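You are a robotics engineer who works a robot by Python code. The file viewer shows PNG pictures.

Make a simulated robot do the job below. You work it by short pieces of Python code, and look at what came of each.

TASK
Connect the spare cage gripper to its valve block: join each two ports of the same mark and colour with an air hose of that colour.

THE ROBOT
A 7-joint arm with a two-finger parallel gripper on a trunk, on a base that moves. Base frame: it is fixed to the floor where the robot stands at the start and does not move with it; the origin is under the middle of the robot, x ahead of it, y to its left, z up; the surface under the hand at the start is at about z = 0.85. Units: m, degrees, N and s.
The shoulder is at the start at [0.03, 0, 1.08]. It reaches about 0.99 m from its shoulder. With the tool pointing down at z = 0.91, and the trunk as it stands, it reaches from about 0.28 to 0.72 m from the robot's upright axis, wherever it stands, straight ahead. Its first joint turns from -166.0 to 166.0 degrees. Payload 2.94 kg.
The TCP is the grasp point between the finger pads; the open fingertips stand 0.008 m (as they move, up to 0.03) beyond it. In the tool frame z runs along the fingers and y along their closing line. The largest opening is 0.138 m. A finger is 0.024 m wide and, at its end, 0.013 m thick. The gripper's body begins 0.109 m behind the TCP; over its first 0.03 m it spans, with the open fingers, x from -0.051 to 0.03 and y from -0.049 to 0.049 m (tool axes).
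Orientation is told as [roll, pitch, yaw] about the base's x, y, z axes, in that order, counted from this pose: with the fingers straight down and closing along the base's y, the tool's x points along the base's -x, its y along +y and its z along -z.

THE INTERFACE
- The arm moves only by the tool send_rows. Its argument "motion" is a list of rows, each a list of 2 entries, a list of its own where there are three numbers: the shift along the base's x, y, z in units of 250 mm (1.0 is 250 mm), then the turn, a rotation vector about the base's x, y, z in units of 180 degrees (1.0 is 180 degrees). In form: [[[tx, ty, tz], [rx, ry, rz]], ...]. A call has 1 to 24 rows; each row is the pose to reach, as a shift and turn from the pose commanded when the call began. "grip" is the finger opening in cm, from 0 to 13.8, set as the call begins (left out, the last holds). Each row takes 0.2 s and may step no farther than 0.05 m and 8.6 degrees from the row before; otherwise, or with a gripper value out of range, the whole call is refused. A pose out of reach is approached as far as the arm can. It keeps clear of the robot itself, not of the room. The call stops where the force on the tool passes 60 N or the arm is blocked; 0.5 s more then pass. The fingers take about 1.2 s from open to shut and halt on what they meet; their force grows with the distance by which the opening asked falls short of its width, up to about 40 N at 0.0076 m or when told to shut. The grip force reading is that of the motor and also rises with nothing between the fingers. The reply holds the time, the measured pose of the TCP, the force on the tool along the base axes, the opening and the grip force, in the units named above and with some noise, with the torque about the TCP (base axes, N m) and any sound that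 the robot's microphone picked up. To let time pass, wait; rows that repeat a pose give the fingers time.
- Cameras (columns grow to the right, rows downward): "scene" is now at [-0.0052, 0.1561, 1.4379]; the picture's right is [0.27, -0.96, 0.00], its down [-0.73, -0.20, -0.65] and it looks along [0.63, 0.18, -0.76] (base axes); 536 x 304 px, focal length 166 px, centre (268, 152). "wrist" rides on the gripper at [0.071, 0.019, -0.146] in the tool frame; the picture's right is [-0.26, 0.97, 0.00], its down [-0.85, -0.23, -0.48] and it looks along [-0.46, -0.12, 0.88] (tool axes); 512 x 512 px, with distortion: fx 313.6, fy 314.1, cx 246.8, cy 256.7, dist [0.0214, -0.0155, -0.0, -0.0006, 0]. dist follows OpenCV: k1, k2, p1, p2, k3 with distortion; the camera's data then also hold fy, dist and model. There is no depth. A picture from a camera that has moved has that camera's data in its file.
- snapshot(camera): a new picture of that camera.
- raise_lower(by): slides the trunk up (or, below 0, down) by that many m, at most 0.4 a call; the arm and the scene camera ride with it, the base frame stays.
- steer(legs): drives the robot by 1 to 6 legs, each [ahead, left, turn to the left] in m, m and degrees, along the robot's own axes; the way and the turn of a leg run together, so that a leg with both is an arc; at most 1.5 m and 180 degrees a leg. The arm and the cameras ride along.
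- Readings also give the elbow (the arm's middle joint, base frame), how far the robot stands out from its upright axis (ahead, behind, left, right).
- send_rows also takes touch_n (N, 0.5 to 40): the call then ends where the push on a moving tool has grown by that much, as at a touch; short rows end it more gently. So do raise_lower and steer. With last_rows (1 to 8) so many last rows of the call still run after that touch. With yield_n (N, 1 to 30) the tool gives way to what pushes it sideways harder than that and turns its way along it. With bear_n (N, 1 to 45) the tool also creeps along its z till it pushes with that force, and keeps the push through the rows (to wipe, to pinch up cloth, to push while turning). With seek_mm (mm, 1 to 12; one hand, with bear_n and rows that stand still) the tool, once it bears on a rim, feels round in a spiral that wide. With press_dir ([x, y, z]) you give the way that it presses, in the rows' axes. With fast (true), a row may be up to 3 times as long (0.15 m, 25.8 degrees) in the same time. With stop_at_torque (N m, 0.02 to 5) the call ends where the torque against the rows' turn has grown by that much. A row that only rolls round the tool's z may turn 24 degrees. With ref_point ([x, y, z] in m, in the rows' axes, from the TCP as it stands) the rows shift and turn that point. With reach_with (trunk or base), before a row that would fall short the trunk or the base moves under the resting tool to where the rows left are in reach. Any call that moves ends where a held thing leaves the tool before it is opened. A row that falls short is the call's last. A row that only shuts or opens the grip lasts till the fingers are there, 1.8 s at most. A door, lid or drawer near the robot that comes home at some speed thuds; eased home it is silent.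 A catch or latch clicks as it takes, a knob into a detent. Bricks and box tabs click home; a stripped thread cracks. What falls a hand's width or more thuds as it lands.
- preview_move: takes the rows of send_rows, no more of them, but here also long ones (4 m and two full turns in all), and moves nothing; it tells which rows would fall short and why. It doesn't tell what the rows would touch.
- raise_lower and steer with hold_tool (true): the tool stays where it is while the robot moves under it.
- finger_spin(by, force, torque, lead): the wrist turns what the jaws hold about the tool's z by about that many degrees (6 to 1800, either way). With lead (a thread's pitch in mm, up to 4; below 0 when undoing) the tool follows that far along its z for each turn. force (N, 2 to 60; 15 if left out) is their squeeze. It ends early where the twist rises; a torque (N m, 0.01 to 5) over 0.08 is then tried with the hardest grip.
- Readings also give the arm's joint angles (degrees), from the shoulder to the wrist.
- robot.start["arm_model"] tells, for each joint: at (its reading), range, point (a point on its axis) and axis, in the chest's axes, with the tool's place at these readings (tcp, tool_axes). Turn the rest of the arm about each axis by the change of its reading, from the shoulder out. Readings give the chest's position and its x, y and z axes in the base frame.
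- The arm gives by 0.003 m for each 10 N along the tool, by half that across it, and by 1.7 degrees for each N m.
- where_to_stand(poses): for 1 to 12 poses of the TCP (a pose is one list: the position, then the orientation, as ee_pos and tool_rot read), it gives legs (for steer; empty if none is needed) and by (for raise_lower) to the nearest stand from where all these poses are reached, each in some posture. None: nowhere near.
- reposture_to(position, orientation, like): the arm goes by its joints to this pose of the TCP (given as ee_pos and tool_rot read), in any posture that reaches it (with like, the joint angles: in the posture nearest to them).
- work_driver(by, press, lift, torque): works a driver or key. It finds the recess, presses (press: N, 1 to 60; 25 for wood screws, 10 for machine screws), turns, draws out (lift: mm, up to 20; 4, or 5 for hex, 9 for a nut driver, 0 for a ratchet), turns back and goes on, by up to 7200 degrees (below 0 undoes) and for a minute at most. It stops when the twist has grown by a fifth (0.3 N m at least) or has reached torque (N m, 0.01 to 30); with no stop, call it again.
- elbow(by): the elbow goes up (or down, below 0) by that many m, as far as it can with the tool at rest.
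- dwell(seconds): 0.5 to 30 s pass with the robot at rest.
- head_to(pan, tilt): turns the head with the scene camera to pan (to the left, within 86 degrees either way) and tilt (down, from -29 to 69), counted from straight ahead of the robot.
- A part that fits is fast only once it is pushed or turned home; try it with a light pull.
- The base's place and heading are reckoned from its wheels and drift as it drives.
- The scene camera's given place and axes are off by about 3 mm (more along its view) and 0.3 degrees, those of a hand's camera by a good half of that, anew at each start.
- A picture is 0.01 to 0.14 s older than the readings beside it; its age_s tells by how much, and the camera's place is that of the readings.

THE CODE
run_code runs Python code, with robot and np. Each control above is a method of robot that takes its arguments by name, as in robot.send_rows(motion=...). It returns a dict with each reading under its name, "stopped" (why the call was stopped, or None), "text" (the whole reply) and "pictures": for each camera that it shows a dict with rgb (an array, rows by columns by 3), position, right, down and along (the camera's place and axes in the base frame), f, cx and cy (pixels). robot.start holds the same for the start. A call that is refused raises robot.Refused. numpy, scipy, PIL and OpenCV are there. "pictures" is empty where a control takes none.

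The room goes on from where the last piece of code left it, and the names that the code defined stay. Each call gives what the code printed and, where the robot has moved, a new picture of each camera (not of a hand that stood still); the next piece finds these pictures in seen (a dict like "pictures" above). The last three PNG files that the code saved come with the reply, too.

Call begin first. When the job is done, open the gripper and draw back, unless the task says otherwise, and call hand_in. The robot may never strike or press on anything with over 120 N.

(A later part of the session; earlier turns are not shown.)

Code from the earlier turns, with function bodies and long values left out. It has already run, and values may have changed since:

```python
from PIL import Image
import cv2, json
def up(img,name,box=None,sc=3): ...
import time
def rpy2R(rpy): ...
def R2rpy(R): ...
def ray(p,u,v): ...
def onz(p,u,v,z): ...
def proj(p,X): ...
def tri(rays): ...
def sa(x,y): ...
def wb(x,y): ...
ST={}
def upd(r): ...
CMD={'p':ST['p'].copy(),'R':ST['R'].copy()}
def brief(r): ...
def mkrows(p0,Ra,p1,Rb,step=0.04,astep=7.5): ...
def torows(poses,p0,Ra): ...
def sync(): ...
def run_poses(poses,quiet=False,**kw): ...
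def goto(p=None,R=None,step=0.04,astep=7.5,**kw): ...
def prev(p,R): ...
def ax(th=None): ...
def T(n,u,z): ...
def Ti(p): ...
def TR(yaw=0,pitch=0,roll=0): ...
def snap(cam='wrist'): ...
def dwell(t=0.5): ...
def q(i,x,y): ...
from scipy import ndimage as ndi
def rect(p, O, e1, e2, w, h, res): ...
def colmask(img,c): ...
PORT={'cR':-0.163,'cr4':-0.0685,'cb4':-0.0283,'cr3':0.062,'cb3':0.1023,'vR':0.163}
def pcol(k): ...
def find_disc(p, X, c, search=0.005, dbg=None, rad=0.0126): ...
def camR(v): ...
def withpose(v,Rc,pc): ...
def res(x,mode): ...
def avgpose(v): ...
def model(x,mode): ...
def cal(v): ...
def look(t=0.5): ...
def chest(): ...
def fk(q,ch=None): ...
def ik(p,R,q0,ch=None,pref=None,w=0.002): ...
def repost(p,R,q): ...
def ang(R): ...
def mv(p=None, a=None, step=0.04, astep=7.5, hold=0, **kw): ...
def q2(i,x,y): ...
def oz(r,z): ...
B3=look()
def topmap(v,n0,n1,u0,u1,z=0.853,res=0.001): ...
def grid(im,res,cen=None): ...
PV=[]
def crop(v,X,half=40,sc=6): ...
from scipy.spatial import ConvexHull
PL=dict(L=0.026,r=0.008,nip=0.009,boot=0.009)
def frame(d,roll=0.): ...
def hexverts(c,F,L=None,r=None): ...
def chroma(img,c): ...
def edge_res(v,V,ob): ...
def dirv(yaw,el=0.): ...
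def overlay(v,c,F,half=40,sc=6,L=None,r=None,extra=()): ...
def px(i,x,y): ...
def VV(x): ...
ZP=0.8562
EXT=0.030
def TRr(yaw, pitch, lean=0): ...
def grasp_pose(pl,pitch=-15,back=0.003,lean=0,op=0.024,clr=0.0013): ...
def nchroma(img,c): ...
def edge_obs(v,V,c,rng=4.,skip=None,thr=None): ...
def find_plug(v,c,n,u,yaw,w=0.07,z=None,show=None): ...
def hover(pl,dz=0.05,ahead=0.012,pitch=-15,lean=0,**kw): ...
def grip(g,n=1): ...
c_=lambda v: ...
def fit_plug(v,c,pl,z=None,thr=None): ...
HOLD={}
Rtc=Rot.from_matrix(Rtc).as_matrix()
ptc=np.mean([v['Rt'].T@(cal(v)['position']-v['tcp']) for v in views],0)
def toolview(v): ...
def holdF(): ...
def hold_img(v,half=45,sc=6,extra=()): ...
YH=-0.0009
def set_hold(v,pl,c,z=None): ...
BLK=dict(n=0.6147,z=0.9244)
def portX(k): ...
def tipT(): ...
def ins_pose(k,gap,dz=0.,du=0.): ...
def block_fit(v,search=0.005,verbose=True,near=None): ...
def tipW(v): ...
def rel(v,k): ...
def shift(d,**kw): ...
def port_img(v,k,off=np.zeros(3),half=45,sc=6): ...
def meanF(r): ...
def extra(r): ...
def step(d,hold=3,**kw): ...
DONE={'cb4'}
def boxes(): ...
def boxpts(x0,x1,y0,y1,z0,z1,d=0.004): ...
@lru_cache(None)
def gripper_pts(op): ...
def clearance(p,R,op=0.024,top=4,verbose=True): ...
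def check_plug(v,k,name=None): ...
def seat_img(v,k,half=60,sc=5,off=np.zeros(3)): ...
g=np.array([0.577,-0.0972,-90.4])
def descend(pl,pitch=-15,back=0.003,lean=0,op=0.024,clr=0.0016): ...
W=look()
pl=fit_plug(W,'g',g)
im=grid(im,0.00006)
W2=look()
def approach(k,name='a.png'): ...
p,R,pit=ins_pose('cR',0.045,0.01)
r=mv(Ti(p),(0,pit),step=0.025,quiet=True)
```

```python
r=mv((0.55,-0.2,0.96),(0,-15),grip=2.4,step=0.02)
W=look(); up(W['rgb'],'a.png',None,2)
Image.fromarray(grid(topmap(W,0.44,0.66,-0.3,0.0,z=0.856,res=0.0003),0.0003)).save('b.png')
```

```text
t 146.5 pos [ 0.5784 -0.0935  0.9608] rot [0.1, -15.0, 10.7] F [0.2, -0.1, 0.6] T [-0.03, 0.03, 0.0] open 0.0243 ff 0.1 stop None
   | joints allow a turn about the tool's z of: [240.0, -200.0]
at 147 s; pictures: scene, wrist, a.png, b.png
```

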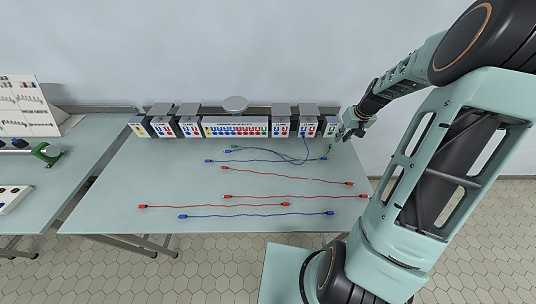

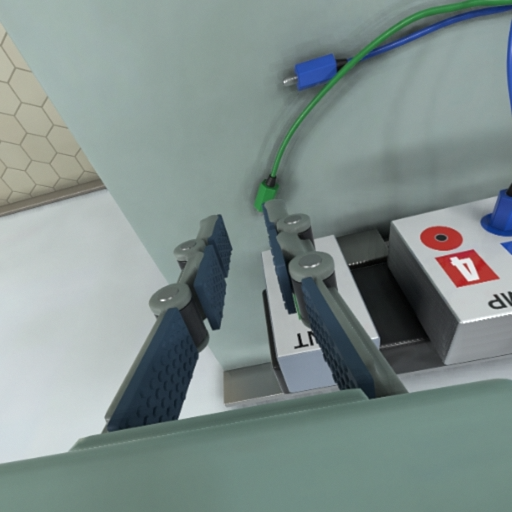

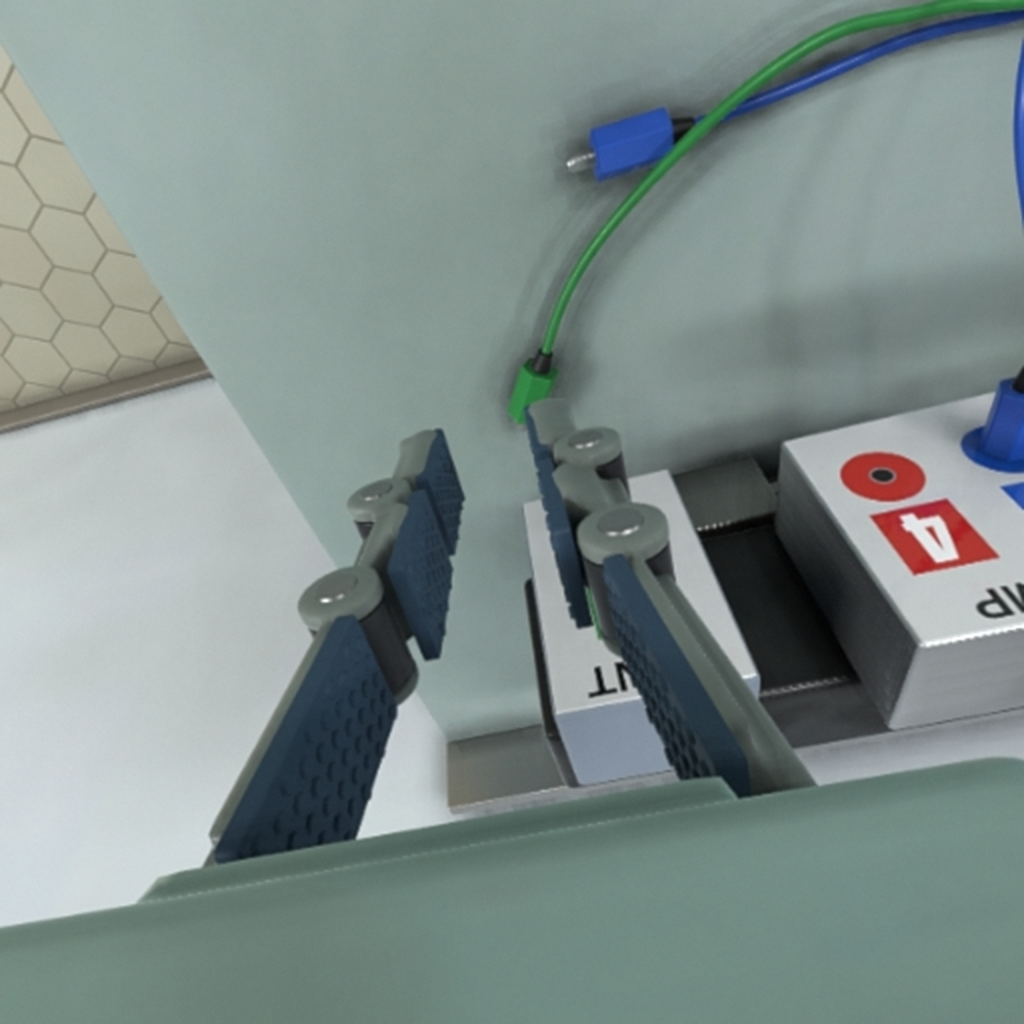

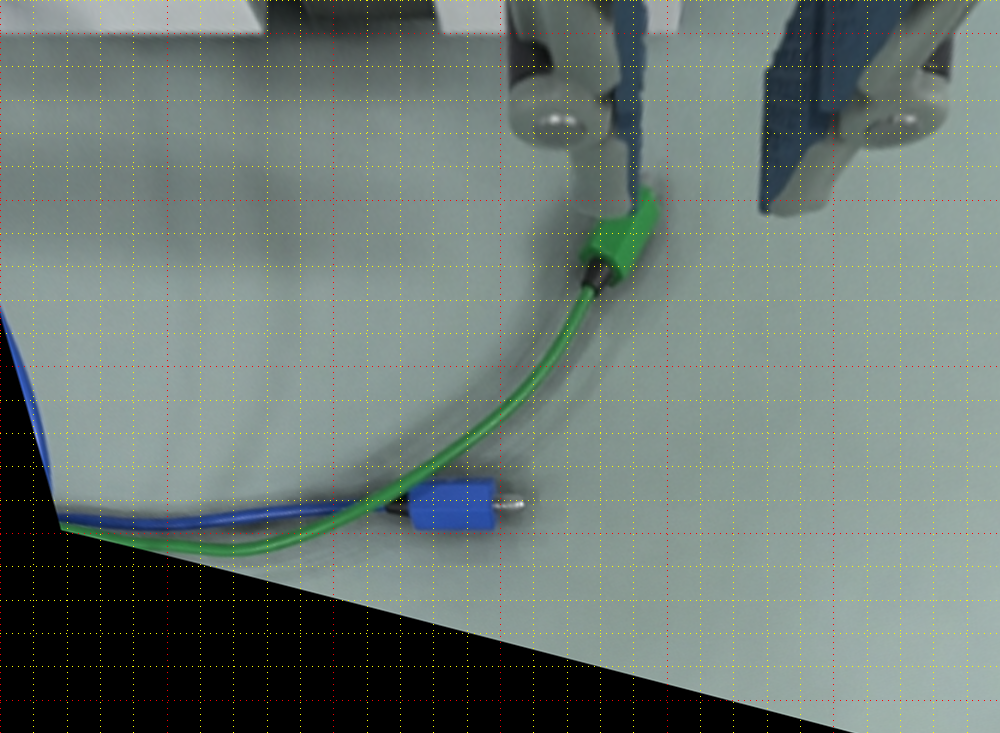

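```python
r=mv((0.575,-0.195,0.955),(-28,-10),step=0.02,quiet=True)
clearance(ST['p'],ST['R'])
W=look(); g=find_plug(W,'g',0.588,-0.186,-28,show='a.png')
for pit in (-10,-12,-15,-20):
    p,R=grasp_pose(g,pit,0.003,0,0.024,0.0); print(pit,Ti(p)); clearance(p,R); clearance(p+[0,0,0.04],R)
```

```text
clear [(11.1, 'knuckle+1', 'vent'), (13.0, 'tip+1', 'vent'), (27.7, 'prox+1', 'vent'), (32.2, 'tip-1', 'vent')]
plug g n,u,yaw [  0.5881  -0.1853 -26.7434] rms 0.29 pts 44 score 41
-10 [ 0.5808 -0.1816  0.8816]
clear [(4.5, 'body', 'vent'), (7.6, 'knuckle+1', 'vent'), (12.7, 'prox+1', 'vent'), (16.0, 'tip+1', 'vent')]
clear [(6.1, 'knuckle+1', 'vent'), (7.7, 'tip+1', 'vent'), (12.7, 'prox+1', 'vent'), (24.1, 'tip-1', 'vent')]
-12 [ 0.5799 -0.1812  0.8818]
clear [(6.1, 'body', 'vent'), (8.7, 'knuckle+1', 'vent'), (15.4, 'prox+1', 'vent'), (16.4, 'tip+1', 'vent')]
clear [(7.1, 'knuckle+1', 'vent'), (7.7, 'tip+1', 'vent'), (15.4, 'prox+1', 'vent'), (24.2, 'tip-1', 'vent')]
-15 [ 0.5785 -0.1805  0.8821]
clear [(8.7, 'body', 'vent'), (10.4, 'knuckle+1', 'vent'), (17.2, 'tip+1', 'vent'), (19.5, 'prox+1', 'vent')]
clear [(7.9, 'tip+1', 'vent'), (8.6, 'knuckle+1', 'vent'), (19.5, 'prox+1', 'vent'), (24.3, 'tip-1', 'vent')]
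-20 [ 0.5763 -0.1794  0.8823]
clear [(12.7, 'knuckle+1', 'vent'), (14.0, 'body', 'vent'), (18.9, 'tip+1', 'vent'), (26.2, 'prox+1', 'vent')]
clear [(8.1, 'tip+1', 'vent'), (11.2, 'knuckle+1', 'vent'), (24.6, 'tip-1', 'vent'), (26.2, 'prox+1', 'vent')]
at 149 s; pictures: scene, wrist, a.png
```

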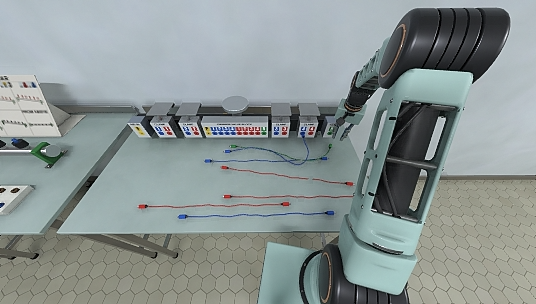

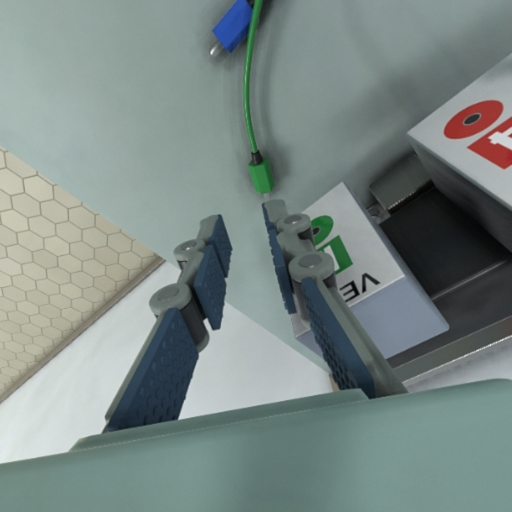

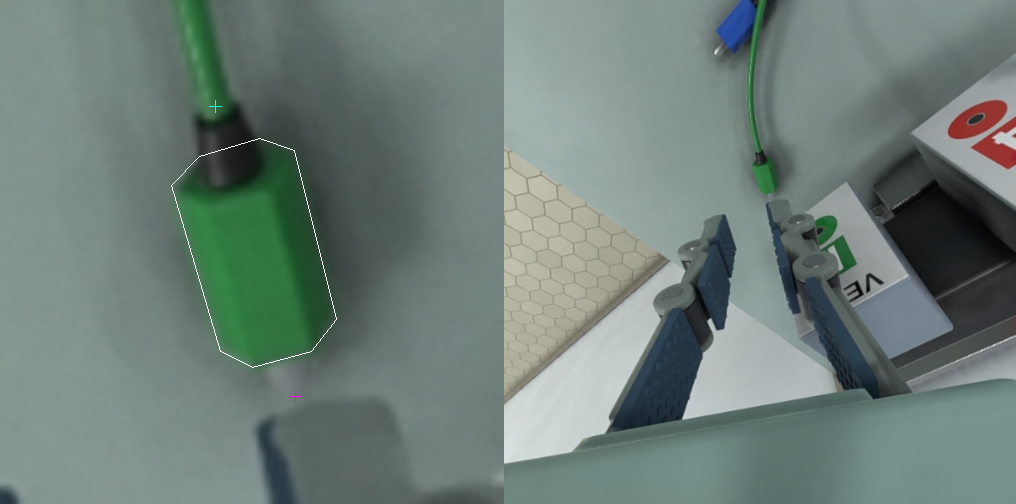

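```python
def run_poses(poses,quiet=False,**kw):
    while poses:
        ch,poses=poses[:24],poses[24:]
        r=upd(robot.send_rows(motion=torows(ch,CMD['p'],CMD['R']),**kw))
        CMD['p'],CMD['R']=ch[-1][0].copy(),ch[-1][1].copy()
        ex=[l for l in extra(r) if not l.startswith('stopped')]
        if ex and quiet: print('   |',ex)
        if r['stopped'] or np.linalg.norm(CMD['p']-ST['p'])>0.02 or any('out of reach' in l for l in ex):
            touch='touch_n' in kw and r['stopped'] and 'as much as was asked' in r['stopped']
            if not touch: print('!! stopped/short',r['stopped'],CMD['p']-ST['p'])
            sync()
            if not touch: brief(r); raise Exception('stopped')
            break
    if not quiet: brief(r)
    return r
def descend(pl,pitch=-11,back=0.003,lean=0,op=0.024):
    p,R=grasp_pose(pl,pitch,back,lean,op,0.0)
    r=goto(p+[0,0,0.02],R,quiet=True,step=0.02)
    r=goto(p+[0,0,0.004],R,step=0.004,touch_n=4.0,quiet=True)
    if r['stopped']: print('EARLY TOUCH',Ti(ST['p']-p)*1000); raise Exception('early touch')
    r=goto(p-[0,0,0.004],R,step=0.001,touch_n=2.5,quiet=True)
    st=r['stopped']; r=dwell()
    print('touch',bool(st),'err mm',Ti(ST['p']-p)*1000,'F',meanF(r))
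    return r
r=descend(g)
W=look(0); pl=fit_plug(W,'g',g); set_hold(W,pl,'g')
r=grip(0); brief(r)
r=shift([-0.012,0.0,0.02],step=0.008); dwell(2)
W2=look(); print(ST['r']['opening']); Image.fromarray(np.hstack([hold_img(W),hold_img(W2)])).save('a.png')
```

```text
touch True err mm [-1.118   0.5313 -1.0385] F [-0.1319  0.2182  0.36  ]
fit [  0.5875  -0.1854 -25.2172   0.0741] rms 0.61 pts 57
in hand centre [-4.431  -0.4609 26.2581] dir [-0.9805  0.0286  0.1946]
t 154.4 pos [ 0.6027 -0.0705  0.8807] rot [-0.1, -11.2, -16.2] F [-0.4, -0.5, -0.1] T [0.0, 0.0, 0.0] open 0.0157 ff 39.7 stop None
   | mean force: [-0.04, 0.09, -0.03]
   | joints allow a turn about the tool's z of: [210.0, -220.0]
t 155.4 pos [ 0.592  -0.0717  0.9014] rot [-0.1, -11.2, -16.2] F [-0.1, 0.1, -0.8] T [0.03, -0.01, 0.01] open 0.0157 ff 39.3 stop None
   | joints allow a turn about the tool's z of: [210.0, -230.0]
0.0157
at 158 s; pictures: scene, wrist, a.png
```

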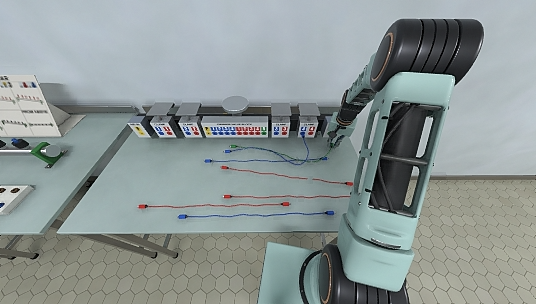

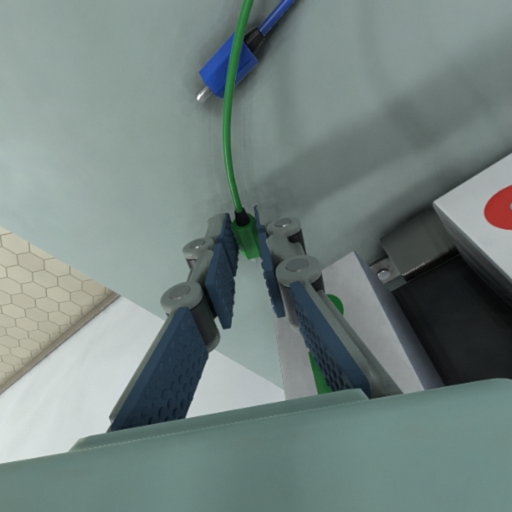

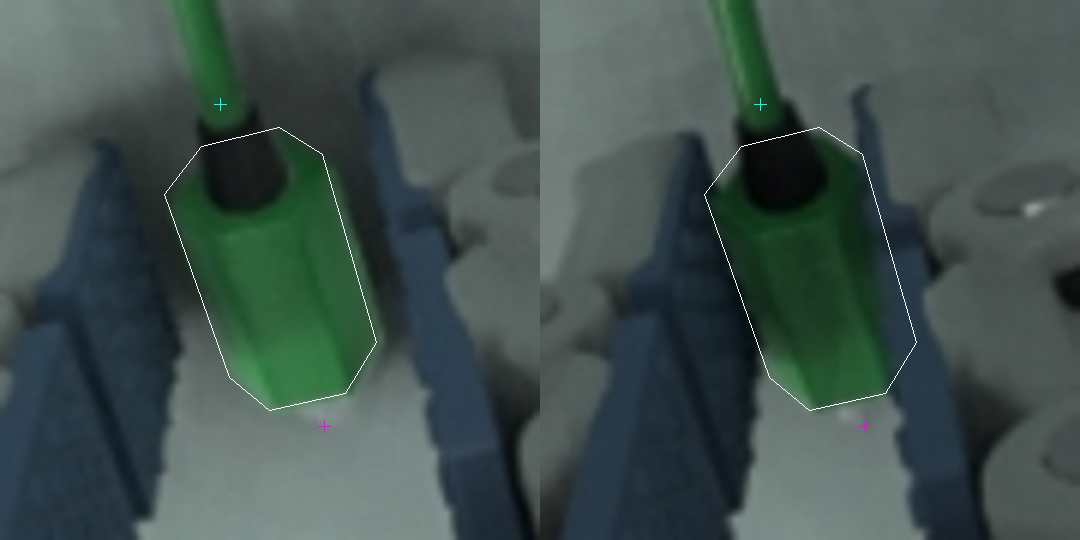

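```python
def circ(c,F,x,r,n=20):
    a=np.arange(n)*2*np.pi/n; return c+np.stack([np.full(n,x),r*np.cos(a),r*np.sin(a)],1)@F.T
def render(v,c,F,box,ss=6):
    x0,y0,w,h=box; lab=np.zeros((h*ss,w*ss),np.uint8); L=PL['L']
    def poly(P,val):
        uv=(proj(v,P)-[x0,y0]+0.5)*ss-0.5; uv=uv[ConvexHull(uv).vertices]
        cv2.fillConvexPoly(lab,np.round(uv*16).astype(np.int32),val,shift=4)
    V=hexverts(c,F); cam=v['position']
    poly(np.vstack([circ(c,F,L/2,.002),circ(c,F,L/2+PL['nip']-.002,.002),circ(c,F,L/2+PL['nip']-.0006,.0013)]),10)
    for i in range(6):
        P=V[[i,(i+1)%6,6+(i+1)%6,6+i]]; m=P.mean(0)
        if (m-c)@(cam-m)>0: poly(P,1+i)
    if -F[:,0]@(cam-V[:6].mean(0))>0:
        poly(V[:6],7); poly(np.vstack([circ(c,F,-L/2,.0043),circ(c,F,-L/2-PL['boot'],.0030)]),8)
    poly(np.vstack([circ(c,F,-L/2-PL['boot'],.002),circ(c,F,-L/2-PL['boot']-.012,.002)]),9)
    return lab
def render_fit(v,posef,x,scale,prior,valid=None,iters=3,half=42):
    c,F=posef(x); u,w=proj(v,c); box=(int(u)-half,int(w)-half,2*half,2*half); ss=6
    I=v['rgb'][box[1]:box[1]+box[3],box[0]:box[0]+box[2]]; If=np.sqrt(I.astype(float)+5)*10
    yy,xx=np.mgrid[:box[3],:box[2]]/half-1
    def layers(x):
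        lab=render(v,*posef(x),box)
        return [ndi.gaussian_filter(cv2.resize((lab==k).astype(np.float32),(box[2],box[3]),interpolation=cv2.INTER_AREA),0.55) for k in range(11)]
    for it in range(iters):
        Ls=layers(x); obj=Ls[0]<0.9
        hole=ndi.binary_dilation(obj,iterations=2)
        bg=np.sqrt(cv2.inpaint(np.ascontiguousarray(I),hole.astype(np.uint8),2,cv2.INPAINT_TELEA).astype(float)+5)*10
        tl=proj(v,posef(x)[0]-posef(x)[1][:,0]*(PL['L']/2+PL['boot']+0.005))-box[:2]; ce=proj(v,posef(x)[0])-box[:2]
        dd=(ce-tl)/np.linalg.norm(ce-tl); m=hole&((((xx+1)*half-tl[0])*dd[0]+((yy+1)*half-tl[1])*dd[1])>0)&(Ls[10]<0.1)
        if valid is not None: m&=valid[box[1]:box[1]+box[3],box[0]:box[0]+box[2]]
        def f(x,ret=False):
            Ls=layers(x); A=np.stack([l[m]*g for l in Ls[1:] for g in (1,yy[m]*2)],1); b=If[m]-Ls[0][m][:,None]*bg[m]
            co=np.linalg.solve(A.T@A+np.diag([1e-3,0.3]*10),A.T@b); r_=b-A@co
            if ret:
                o=If.copy(); o[m]-=r_; return np.clip((o/10)**2-5,0,255).astype(np.uint8),np.sqrt(np.mean(r_**2))
            r_=r_.ravel()/12; return np.r_[np.sign(r_)*np.sqrt(2*(np.sqrt(1+(r_*2.5)**2)-1))/2.5,prior(x)]
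        for k in range(4):
            r0=f(x); J=np.stack([(f(x+np.eye(len(x))[j]*scale[j])-f(x-np.eye(len(x))[j]*scale[j]))/2 for j in range(len(x))],1)
            dx=np.linalg.lstsq(J,-r0,rcond=None)[0]; x=x+np.clip(dx,-4,4)*scale
    o,rms=f(x,True); big=lambda a:cv2.resize(a,None,fx=5,fy=5,interpolation=cv2.INTER_CUBIC)
    return x,rms,np.hstack([big(I),big(o)])
def table_pose(x):
    F=frame(dirv(x[2],x[3]),np.radians(x[4])); V=hexverts(np.zeros(3),F)
    return T(x[0],x[1],ZP-PL['r']*0.866-V[:,2].min()),F
def fit_table(v,pl):
    x,rms,im=render_fit(v,table_pose,np.r_[pl[:3],0,0],np.array([2e-4,2e-4,1,1,3]),lambda x:[x[3]/4,x[4]/8])
    print('table fit n,u,yaw,el,roll',x,'rms %.1f'%rms); return x,im
t0=time.time()
x,im=fit_table(W,pl); x2,im2=fit_table(PV[0],[0.5075,-0.135,-89.2]); x3,im3=fit_table(PV[1],[0.5075,-0.135,-89.2])
print(time.time()-t0)
Image.fromarray(np.vstack([im,im2,im3])).save('a.png')
```

```text
table fit n,u,yaw,el,roll [  0.5871  -0.1847 -25.9043  -5.4686   1.8554] rms 4.0
table fit n,u,yaw,el,roll [  0.5075  -0.135  -89.0333   0.3872   1.6319] rms 4.4
table fit n,u,yaw,el,roll [  0.5073  -0.1354 -88.8823   0.6078   0.1429] rms 4.0
4.158440113067627
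at 158 s; pictures: a.png
```

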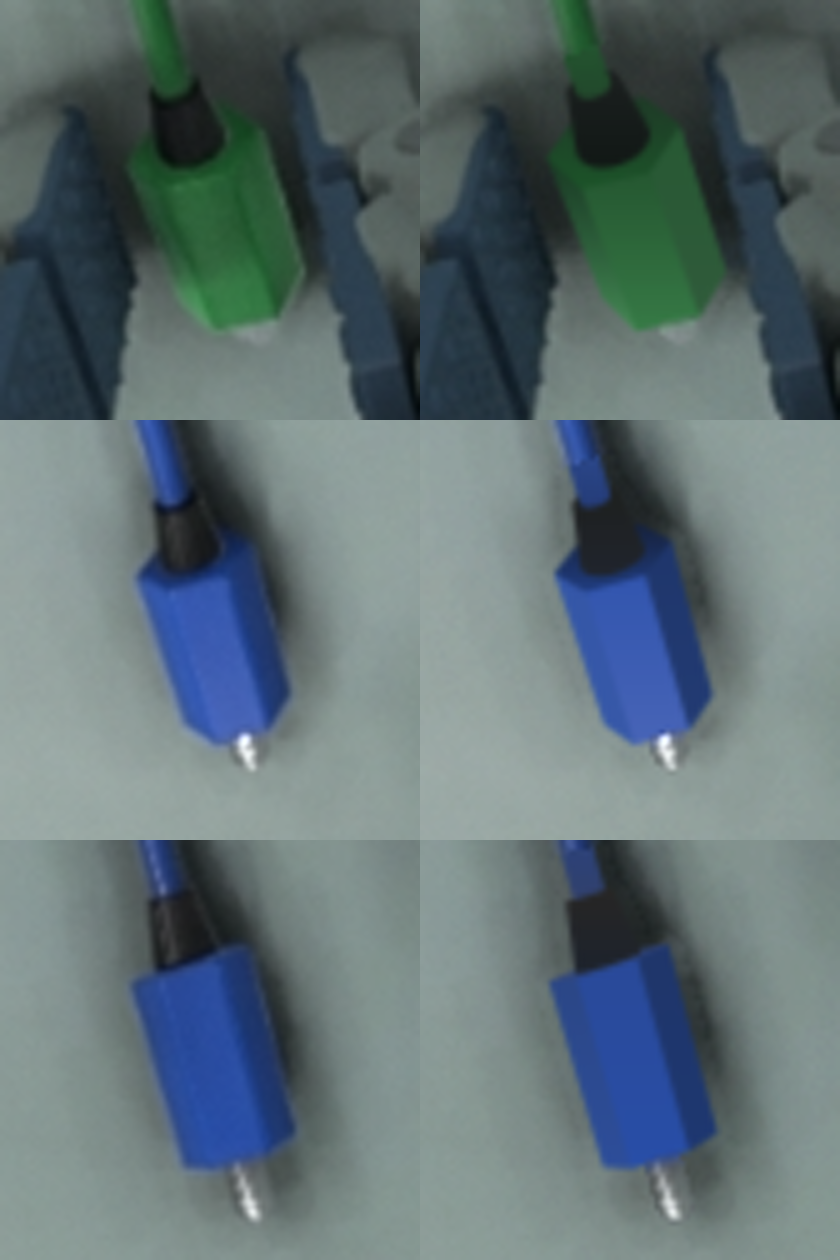

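```python
def set_hold(v,x,col):
    c,F=table_pose(x); M=Rtc@camR(v).T; cc=M@(c-v['position'])+ptc; d=M@F[:,0]
    HOLD.clear(); HOLD.update(col=col,x0=np.array([cc[0],YH,cc[2],np.degrees(np.arctan2(d[2],-d[0])),0.]),pre=cc); put_hold(HOLD['x0'])
    print('in hand',cc*1000,'tilt %.1f'%HOLD['x0'][3],'yaw off %.1f'%np.degrees(d[1]))
def hold_pose(x):
    a=np.radians(x[3]); d=np.array([-np.cos(a),0,np.sin(a)]); y=np.array([0,1.,0]); t=np.cross(d,y); c,s_=np.cos(np.radians(x[4])),np.sin(np.radians(x[4]))
    return x[:3].copy(),np.stack([d,c*y+s_*t,-s_*y+c*t],1)
def put_hold(x): c,F=hold_pose(x); HOLD.update(x=x.copy(),c=c,d=F[:,0],F=F)
def holdF(): return HOLD['F']
def fit_hold(v,keep=True):
    tv=toolview(v); op=v['open']; valid=np.ones((512,512),np.uint8)
    for P in (boxpts(-.012,.012,op/2+YH,op/2+.012,0,EXT,1),boxpts(-.0135,.0135,op/2+YH,op/2+.012,-.04,0,1)):
        uv=proj(tv,P); cv2.fillConvexPoly(valid,np.round(uv[ConvexHull(uv).vertices]).astype(np.int32),0)
    valid=ndi.binary_erosion(valid>0,iterations=2)
    x0=HOLD['x0']; los=x0[:3]-ptc; los/=np.linalg.norm(los); best=None
    for rl in ([0] if op>0.0152 else [0,25,-25]):
        xs=HOLD['x'].copy(); xs[4]=rl
        o=render_fit(tv,hold_pose,xs,np.array([2e-4,2e-4,2e-4,1,3]),lambda x:[(x[:3]-x0[:3])@los/0.0002,(x[3]-x0[3])/3,x[4]/30],valid=valid,iters=2)
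        if best is None or o[1]<best[1]: best=o
    x,rms,im=best
    print('hold fit mm',x[:3]*1000,'tilt %.1f roll %.0f rms %.1f open %.4f'%(x[3],x[4],rms,op))
    if keep: put_hold(x)
    return im
set_hold(W,x,'g'); im=fit_hold(W2)
p,R,pit=ins_pose('cR',0.04,0.0); r=mv(Ti(p),(0,pit),step=0.015,quiet=True)
W3=look(); im2=fit_hold(W3)
Image.fromarray(np.vstack([im,im2])).save('b.png')
e=approach('cR')
```

```text
in hand [-4.111  -0.0315 24.9482] tilt 16.7 yaw off 1.0
hold fit mm [-4.4154 -0.3882 25.0751] tilt 16.9 roll 3 rms 6.1 open 0.0157
hold fit mm [-4.4691 -0.2405 25.1073] tilt 17.3 roll 2 rms 7.3 open 0.0157
discs ['cr4', 'cb4'] offset mm [-0.5632  0.4103 -0.873 ] rms 0.12
port-tip mm [17.537   0.8176 -0.9297] dir [ 1.      0.0014 -0.0025]
discs ['cr4', 'cb4'] offset mm [-0.6043  0.5243  0.0873] rms 0.12
port-tip mm [ 4.35   -0.4371  0.2674] dir [ 1.0001  0.0009 -0.0024]
[15.6, 31.4, 8.6, 101.9, 2.5, 30.8, -21.5] F [-0.8, 0.1, -0.1] 0.0157
clear [(4.8, 'tip+1', 'vent'), (4.8, 'tip-1', 'vent'), (11.2, 'knuckle-1', 'vent')]
at 162 s; pictures: scene, wrist, b.png, a.png
```

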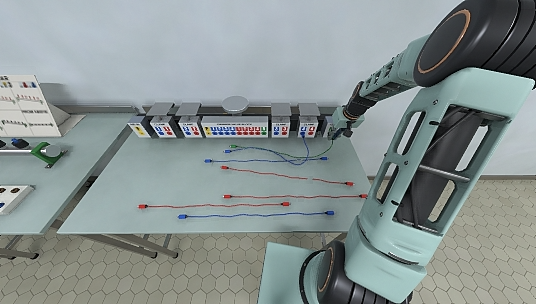

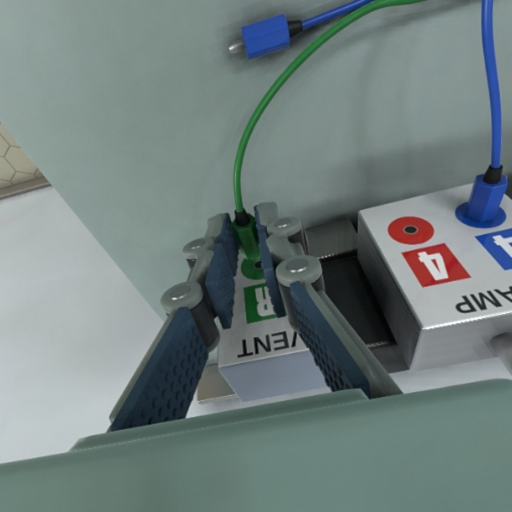

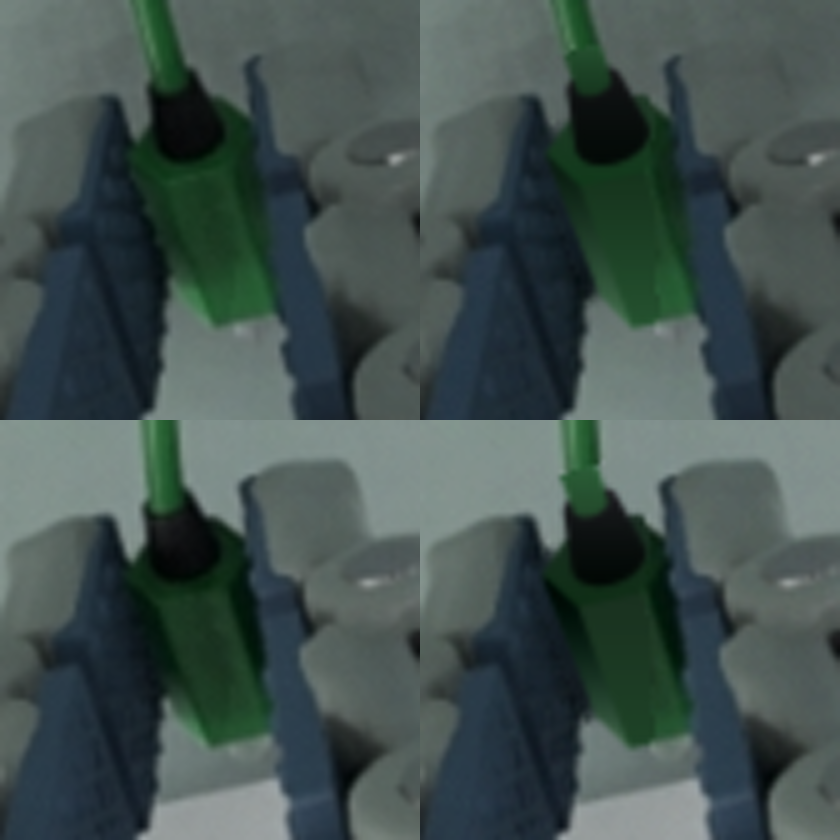

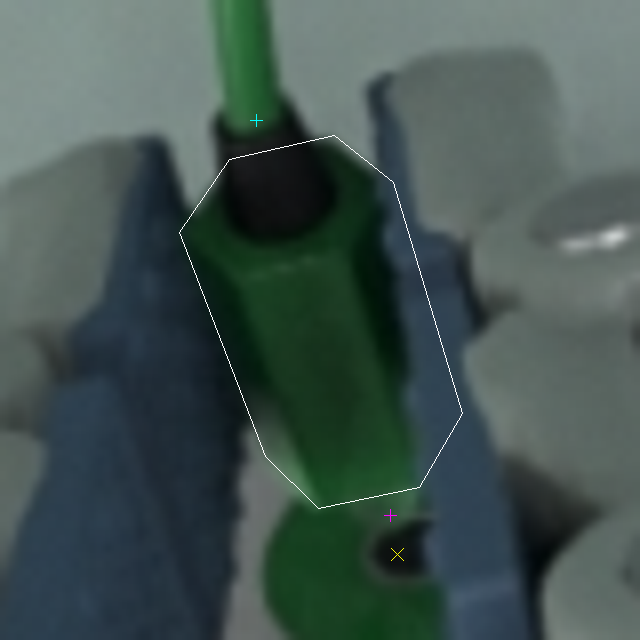

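```python
def cam_depth(k):
    v=look(0); off=block_fit(v,verbose=False,near=PORT[k]); return (Ti(portX(k)-tipW(v))+off),v,off
def push(k,e,fmax=24):
    step([e[0]-0.002,e[1],e[2]],hold=1); cmd=-0.002; snapped=False; log=[]
    for i in range(20):
        r=step([0.002,0,0],hold=2); cmd+=0.002; F=meanF(r); dep=cmd+F[0]/1700
        sn=any('snap' in l or 'click' in l for l in extra(r)); snapped|=sn
        log.append('%.0f:(%.1f %.1f %.1f)%s'%(cmd*1000,*F,'SNAP' if sn else ''))
        if not snapped and -F[0]>7.5 and dep<0.0015:
            print(' '.join(log)); print('MISS',cam_depth(k)[0]*1000); step([-(cmd+0.003),0,0]); return False
        if (snapped and -F[0]>16) or -F[0]>fmax or np.hypot(F[1],F[2])>12: break
    print(' '.join(log)); e1,v,off=cam_depth(k); print('seated depth',e1*1000,'snap',snapped); ST['vseat']=v
    for i in range(4):
        r=step([F[0]/1900,F[1]/3000,0] if i==0 else [F[0]/2200,0,0],hold=2); F=meanF(r)
        if abs(F[0])<1.2: break
    if not snapped: print('NO SNAP',F); return False
    r=step([-0.002,0,0],hold=2); Fp=meanF(r); e2,v,off=cam_depth(k); print('pull',Fp,'depth',e2*1000)
    r=step([0.0022,0,0],hold=2); print('rest',meanF(r))
    ok=Fp[0]-F[0]>2 and abs(e2[0]-e1[0])<0.001 and e2[0]<-0.0065
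    return ok
def release(k):
    r=grip(2.1); DONE.add(k)
    r=shift([-0.006,0,0.04],step=0.01,quiet=True)
    v=look(); return v
ok=push('cR',e); print(ok)
if ok:
    v=release('cR'); Image.fromarray(seat_img(v,'cR')).save('a.png')
```

```text
| ['heard: snap']
0:(-0.1 0.4 -0.1) 2:(-2.4 2.5 0.5) 4:(-4.0 1.9 1.3) 6:(-5.8 1.8 1.4) 8:(-8.4 2.6 2.0) 10:(-10.6 2.9 2.0) 12:(-12.8 2.9 2.4) 14:(-10.0 3.4 1.4)SNAP 16:(-13.4 3.7 2.4) 18:(-17.8 3.2 2.9)
seated depth [-8.7625 -1.1255 -0.2961] snap True
pull [ 3.4935 -0.0375 -1.37  ] depth [-8.7181 -1.1005 -0.6026]
rest [ 0.1873 -0.0862 -0.36  ]
True
at 176 s; pictures: scene, wrist, a.png
```

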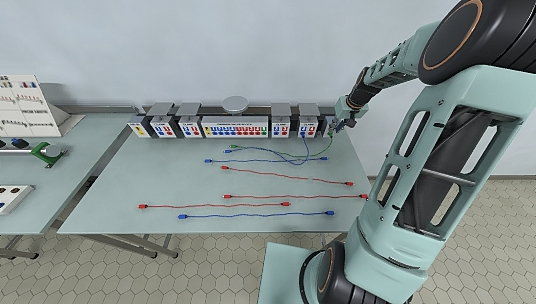

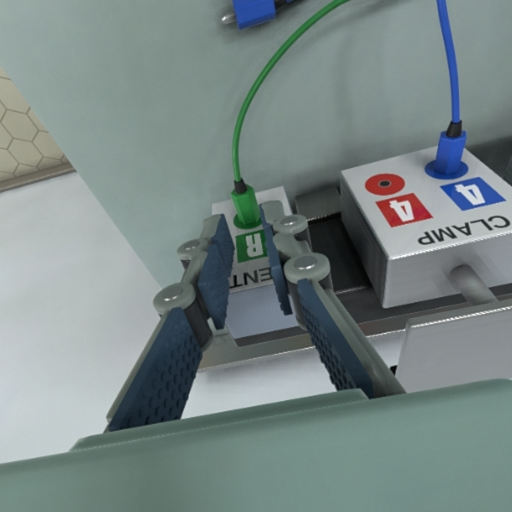

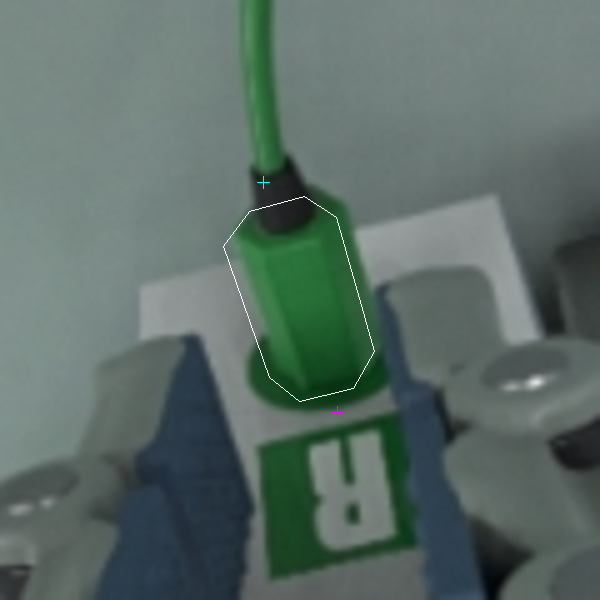

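```python
YH=-0.0006
def overview(p=(0.50,0.1,1.15),a=(0,0),name='a.png',box=(0.16,0.68,-0.32,0.62)):
    if Ti(CMD['p'])[2]<1.0: c=Ti(CMD['p']); mv((min(c[0],0.54),c[1],1.02),quiet=True)
    r=mv(p,a,quiet=True); print('q',r['joint angles'],'elbow',r['elbow'])
    v=look(); im=topmap(v,*box,z=0.854,res=0.0007); im=np.ascontiguousarray(im)
    for u in np.arange(-0.3,0.95,0.1):
        c=int((box[3]-u)/0.0007)
        if 0<=c<im.shape[1]: im[::8,c]=(255,255,0); cv2.putText(im,'%.1f'%u,(c+2,im.shape[0]-5),0,0.45,(255,255,0))
    for n in np.arange(0.1,0.95,0.1):
        c=int((box[1]-n)/0.0007)
        if 0<=c<im.shape[0]: im[c,::8]=(255,255,0); cv2.putText(im,'%.1f'%n,(2,c-3),0,0.45,(255,255,0))
    Image.fromarray(im).save(name); return v
V=overview((0.53,0.08,1.22),(15,3))
```

```text
q [-9.4, 23.9, 17.3, 65.2, -6.8, 94.8, -0.6] elbow [0.1997, 0.0399, 1.4462]
at 180 s; pictures: scene, wrist, a.png
```

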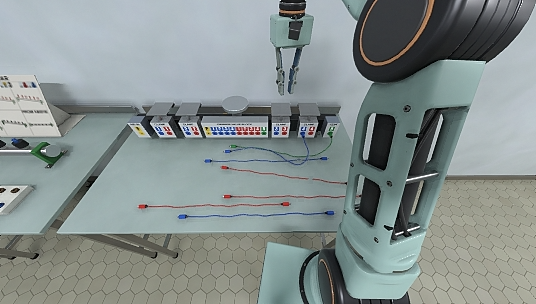

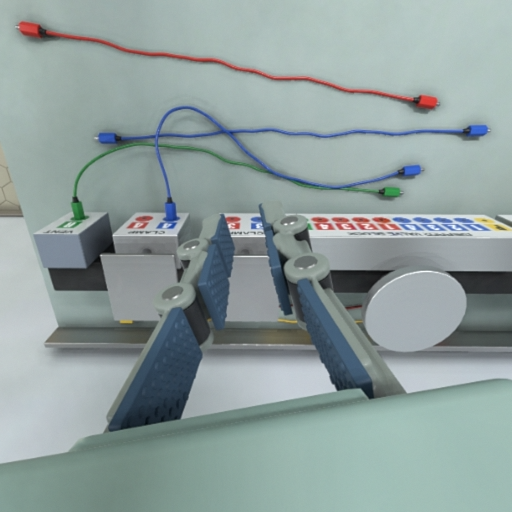

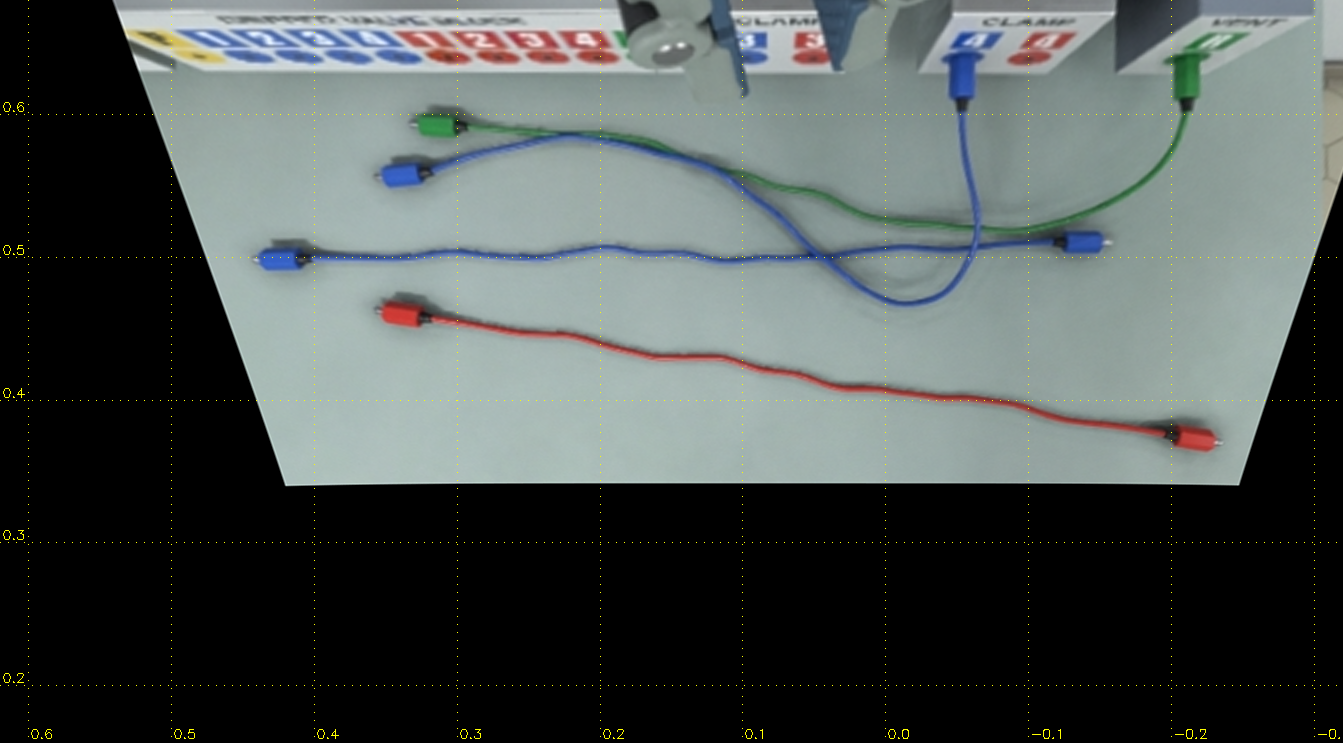

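```python
X,e_=tri([ray(V,414,310),ray(B3,250.5,302)]); print(Ti(X),e_)
for v,pts in [(V,[(362,312),(466,306),(414,270),(414,350)]),(B3,[(203,303),(298,302),(250,264),(250,341)])]:
    print([Ti(onz(v,*p,X[2])) for p in pts])
FLZ=X[2]+0.003
def goto_hover(pl,pitch=-11,dz=0.05,ahead=0.012,zsafe=1.0,col=None,show='a.png'):
    p,R=grasp_pose(pl,pitch,0,0,0.024,0); p=Ti(p+np.array([0,0,dz])+dirv(pl[2])*ahead); c=Ti(CMD['p'])
    if c[2]<zsafe-0.005: mv((min(c[0],0.55),c[1],zsafe),quiet=True)
    mv((min(p[0],0.55),p[1],zsafe),(pl[2],pitch),quiet=True,grip=2.4)
    cl=clearance(T(*p),R,verbose=False)
    if cl<3: clearance(T(*p),R); raise Exception('hover not clear')
    r=mv(p,(pl[2],pitch),step=0.025,quiet=True); print('q',r['joint angles'],'elbow',r['elbow'])
    v=look(); x=find_plug(v,col,*pl); x,im=fit_table(v,x)
    Image.fromarray(np.hstack([np.vstack([im,np.zeros((92,840,3),np.uint8)]),v['rgb']])).save(show)
    p,R=grasp_pose(x,pitch,0.003,0,0.024,0); clearance(p,R,top=3)
    return x
x=goto_hover([0.558,0.338,92],col='b')
```

```text
[0.7001 0.2917 1.0318] [0.0010481424523578098, 0.0010481424523577565]
[array([0.7044, 0.2271, 1.0318]), array([0.694 , 0.3569, 1.0318]), array([0.6427, 0.2795, 1.0318]), array([0.7668, 0.308 , 1.0318])]
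[array([0.7605, 0.2758, 1.0318]), array([0.6396, 0.3065, 1.0318]), array([0.6859, 0.2346, 1.0318]), array([0.7177, 0.356 , 1.0318])]
q [-22.0, 52.1, 32.2, 72.0, -18.4, 56.6, -51.3] elbow [0.3026, 0.1301, 1.3315]
plug b n,u,yaw [ 0.5572  0.3375 96.1864] rms 0.70 pts 54 score 47
table fit n,u,yaw,el,roll [ 0.5575  0.3369 96.7676  1.9106 -0.4904] rms 5.6
clear [(0.5, 'body', 'valve'), (14.3, 'prox-1', 'valve'), (14.7, 'body', 'flange')]
at 184 s; pictures: scene, wrist, a.png
```

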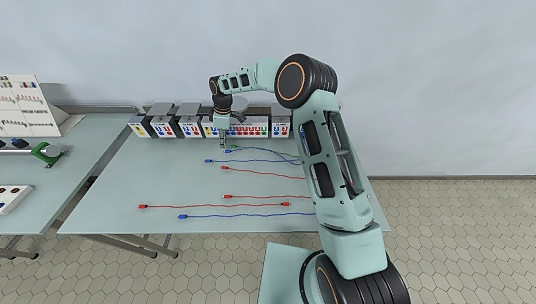

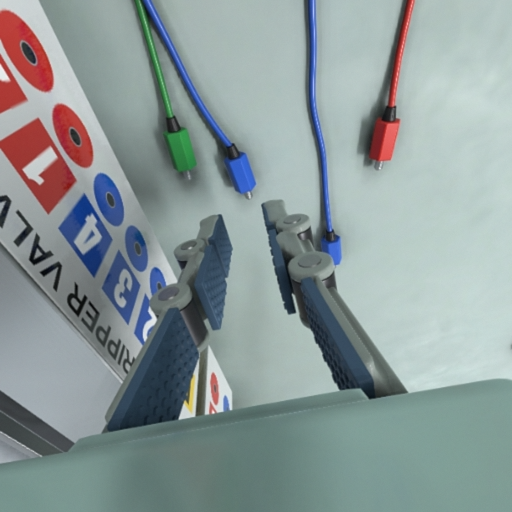

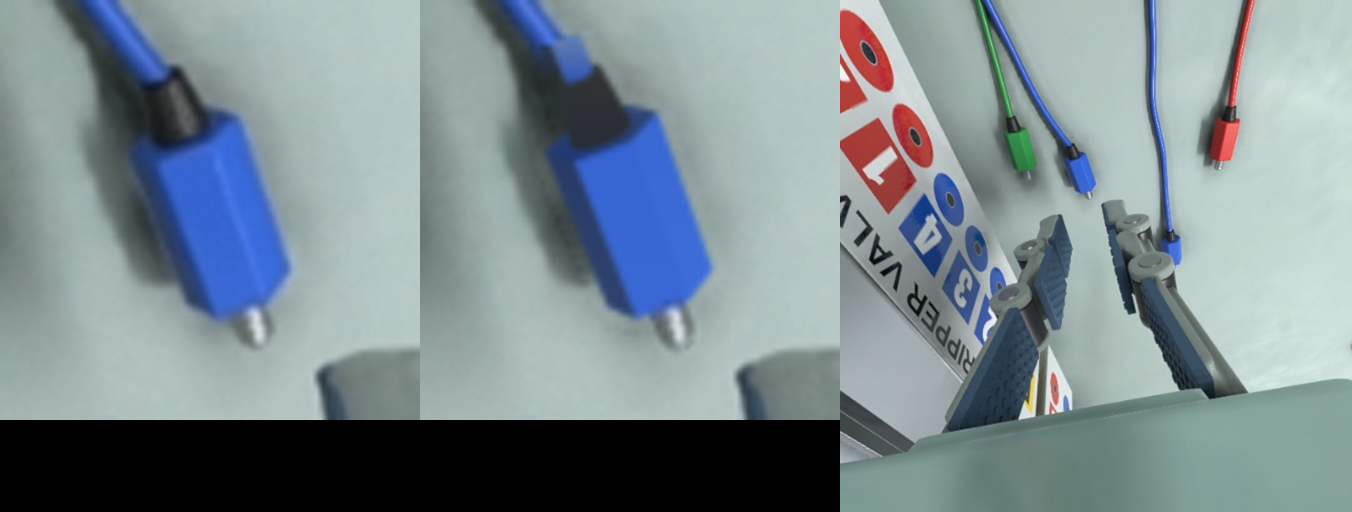

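```python
_boxes=boxes
def boxes():
    B=_boxes(); du=PORT['vR']-0.1551; dn=BLK['n']-0.6147
    B['flange']=(0.636+dn,0.765+dn,0.29-0.064+du,0.29+0.064+du,0.97,1.036); return B
def pick(x,col,pitch=-11,yaw=None,lift=(0,0,0.025),back=0.003,mincl=3,lean=0,op=0.024):
    pl=np.array([x[0],x[1],x[2] if yaw is None else yaw])
    p,R=grasp_pose(pl,pitch,back,lean,op,0)
    if min(clearance(p,R,op,top=2),clearance(p+[0,0,0.02],R,op,verbose=False))<mincl: raise Exception('not clear')
    descend(pl,pitch,back,lean,op)
    v=look(0); x2,rms,im=render_fit(v,table_pose,np.array(x,float),np.array([2e-4,2e-4,1,1,3]),lambda x:[x[3]/4,x[4]/8]); print('pre-close',x2,'rms %.1f'%rms)
    set_hold(v,x2,col)
    r=grip(0); print('open',r['opening'],r['finger_force'],'F',meanF(r))
    r=shift(lift,step=0.008,quiet=True); dwell(1)
    v2=look(0); im2=fit_hold(v2); Image.fromarray(np.vstack([im,im2])).save('b.png')
    return v2
for yw,pt in [(90,-11),(90,-8),(88,-10)]:
    p,R=grasp_pose([x[0],x[1],yw],pt,0.003,0,0.024,0); clearance(p,R,top=2)
v=pick(x,'b',-10,89,lift=(-0.008,0,0.025))
```

```text
clear [(7.2, 'body', 'valve'), (19.2, 'prox-1', 'valve')]
clear [(7.2, 'body', 'valve'), (19.2, 'prox-1', 'valve')]
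clear [(7.8, 'body', 'valve'), (19.3, 'prox-1', 'valve')]
clear [(7.5, 'body', 'valve'), (19.2, 'prox-1', 'valve')]
touch True err mm [ 1.5692 -0.4525 -0.728 ] F [-0.27    0.2951  0.18  ]
pre-close [ 0.5577  0.3359 96.9262  1.1155 -0.7859] rms 5.1
in hand [-2.6825  1.6369 25.5501] tilt 8.9 yaw off 7.6
open 0.0162 39.6 F [0.0161 0.1394 0.23  ]
hold fit mm [-3.4845 -0.3859 25.6761] tilt 11.2 roll -1 rms 6.6 open 0.0162
at 192 s; pictures: scene, wrist, b.png
```

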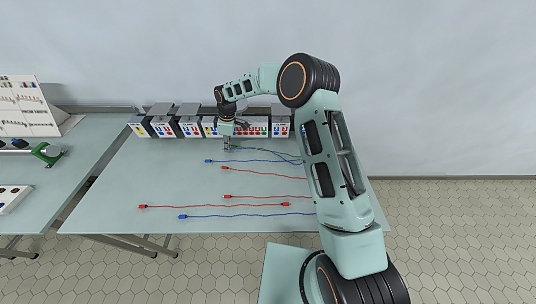

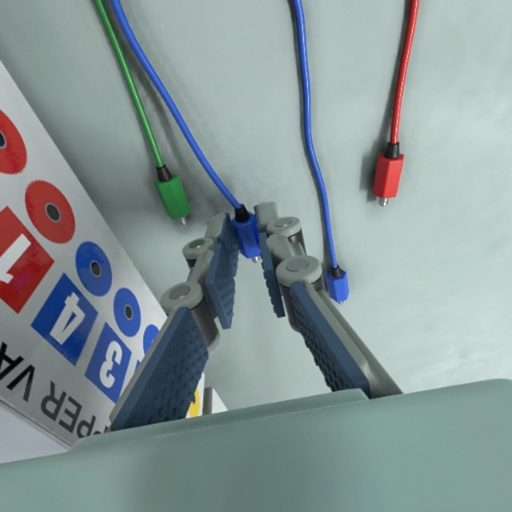

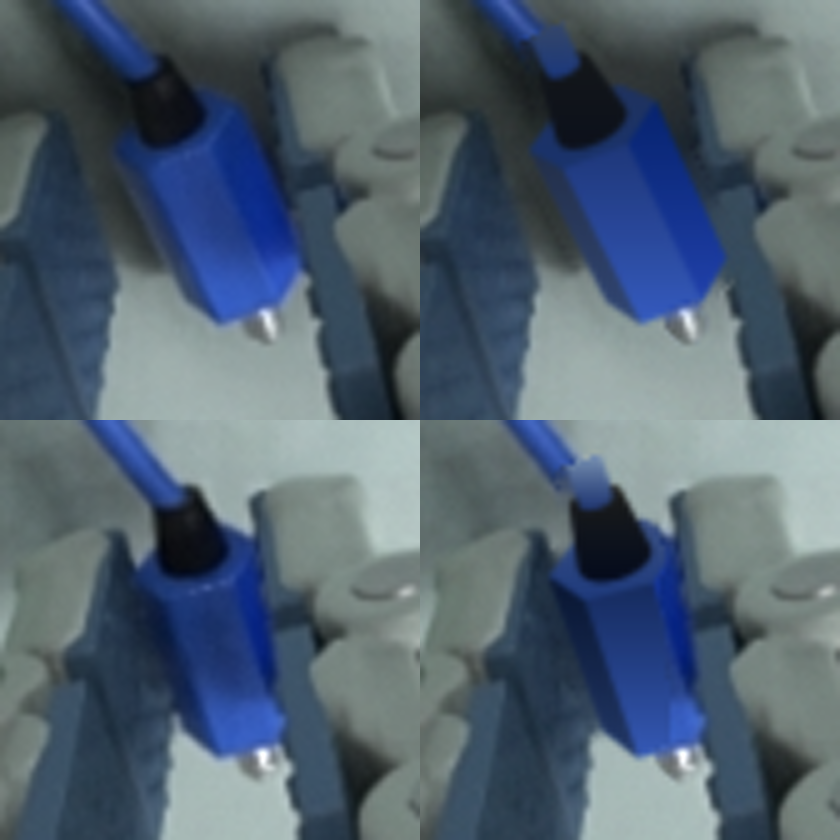

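```python
def held():
    o=ST['r']['opening']
    if not 0.012<o<0.0175: raise Exception('not holding %.4f'%o)
def carry(k,zup=0.975,gap=0.05):
    c=Ti(CMD['p']); a=ang(CMD['R'])
    mv((min(c[0],0.53),c[1],zup),a,step=0.02,quiet=True); held()
    p,R,pit=ins_pose(k,gap); p=Ti(p)
    mv((p[0],p[1],zup),(0,pit),step=0.025,astep=6,quiet=True); held()
    mv(p,(0,pit),step=0.015,quiet=True); held()
    v=look(); im=fit_hold(v); Image.fromarray(im).save('c.png')
    return approach(k)
e=carry('vb4')
```

```text
hold fit mm [-0.8087  0.1022 26.5794] tilt 19.3 roll -32 rms 6.9 open 0.0142
discs ['vR', 'vr4', 'vr3', 'vb2', 'vb1', 'vP'] offset mm [0.0271 0.3053 2.1784] rms 0.14
port-tip mm [20.1244 -0.3844  1.6305] dir [ 1.     -0.0029 -0.0019]
discs ['vR', 'vr4', 'vr3', 'vr2', 'vb2', 'vb1', 'vP'] offset mm [0.4125 0.157  0.5737] rms 0.17
port-tip mm [3.5375 0.9306 0.5307] dir [ 1.0001 -0.0046 -0.0019]
discs ['vR', 'vr4', 'vr3', 'vb2', 'vb1', 'vP'] offset mm [-0.3575  0.127   1.4861] rms 0.16
port-tip mm [ 3.5649 -0.1144 -0.4342] dir [ 1.     -0.0036 -0.0031]
[-45.5, 39.2, -1.1, 87.0, -16.1, 39.1, 45.5] F [-0.5, -0.1, 0.5] 0.0142
clear [(0.7, 'tip+1', 'valve'), (0.9, 'tip-1', 'valve'), (8.2, 'knuckle+1', 'valve')]
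at 202 s; pictures: scene, wrist, c.png, a.png
```

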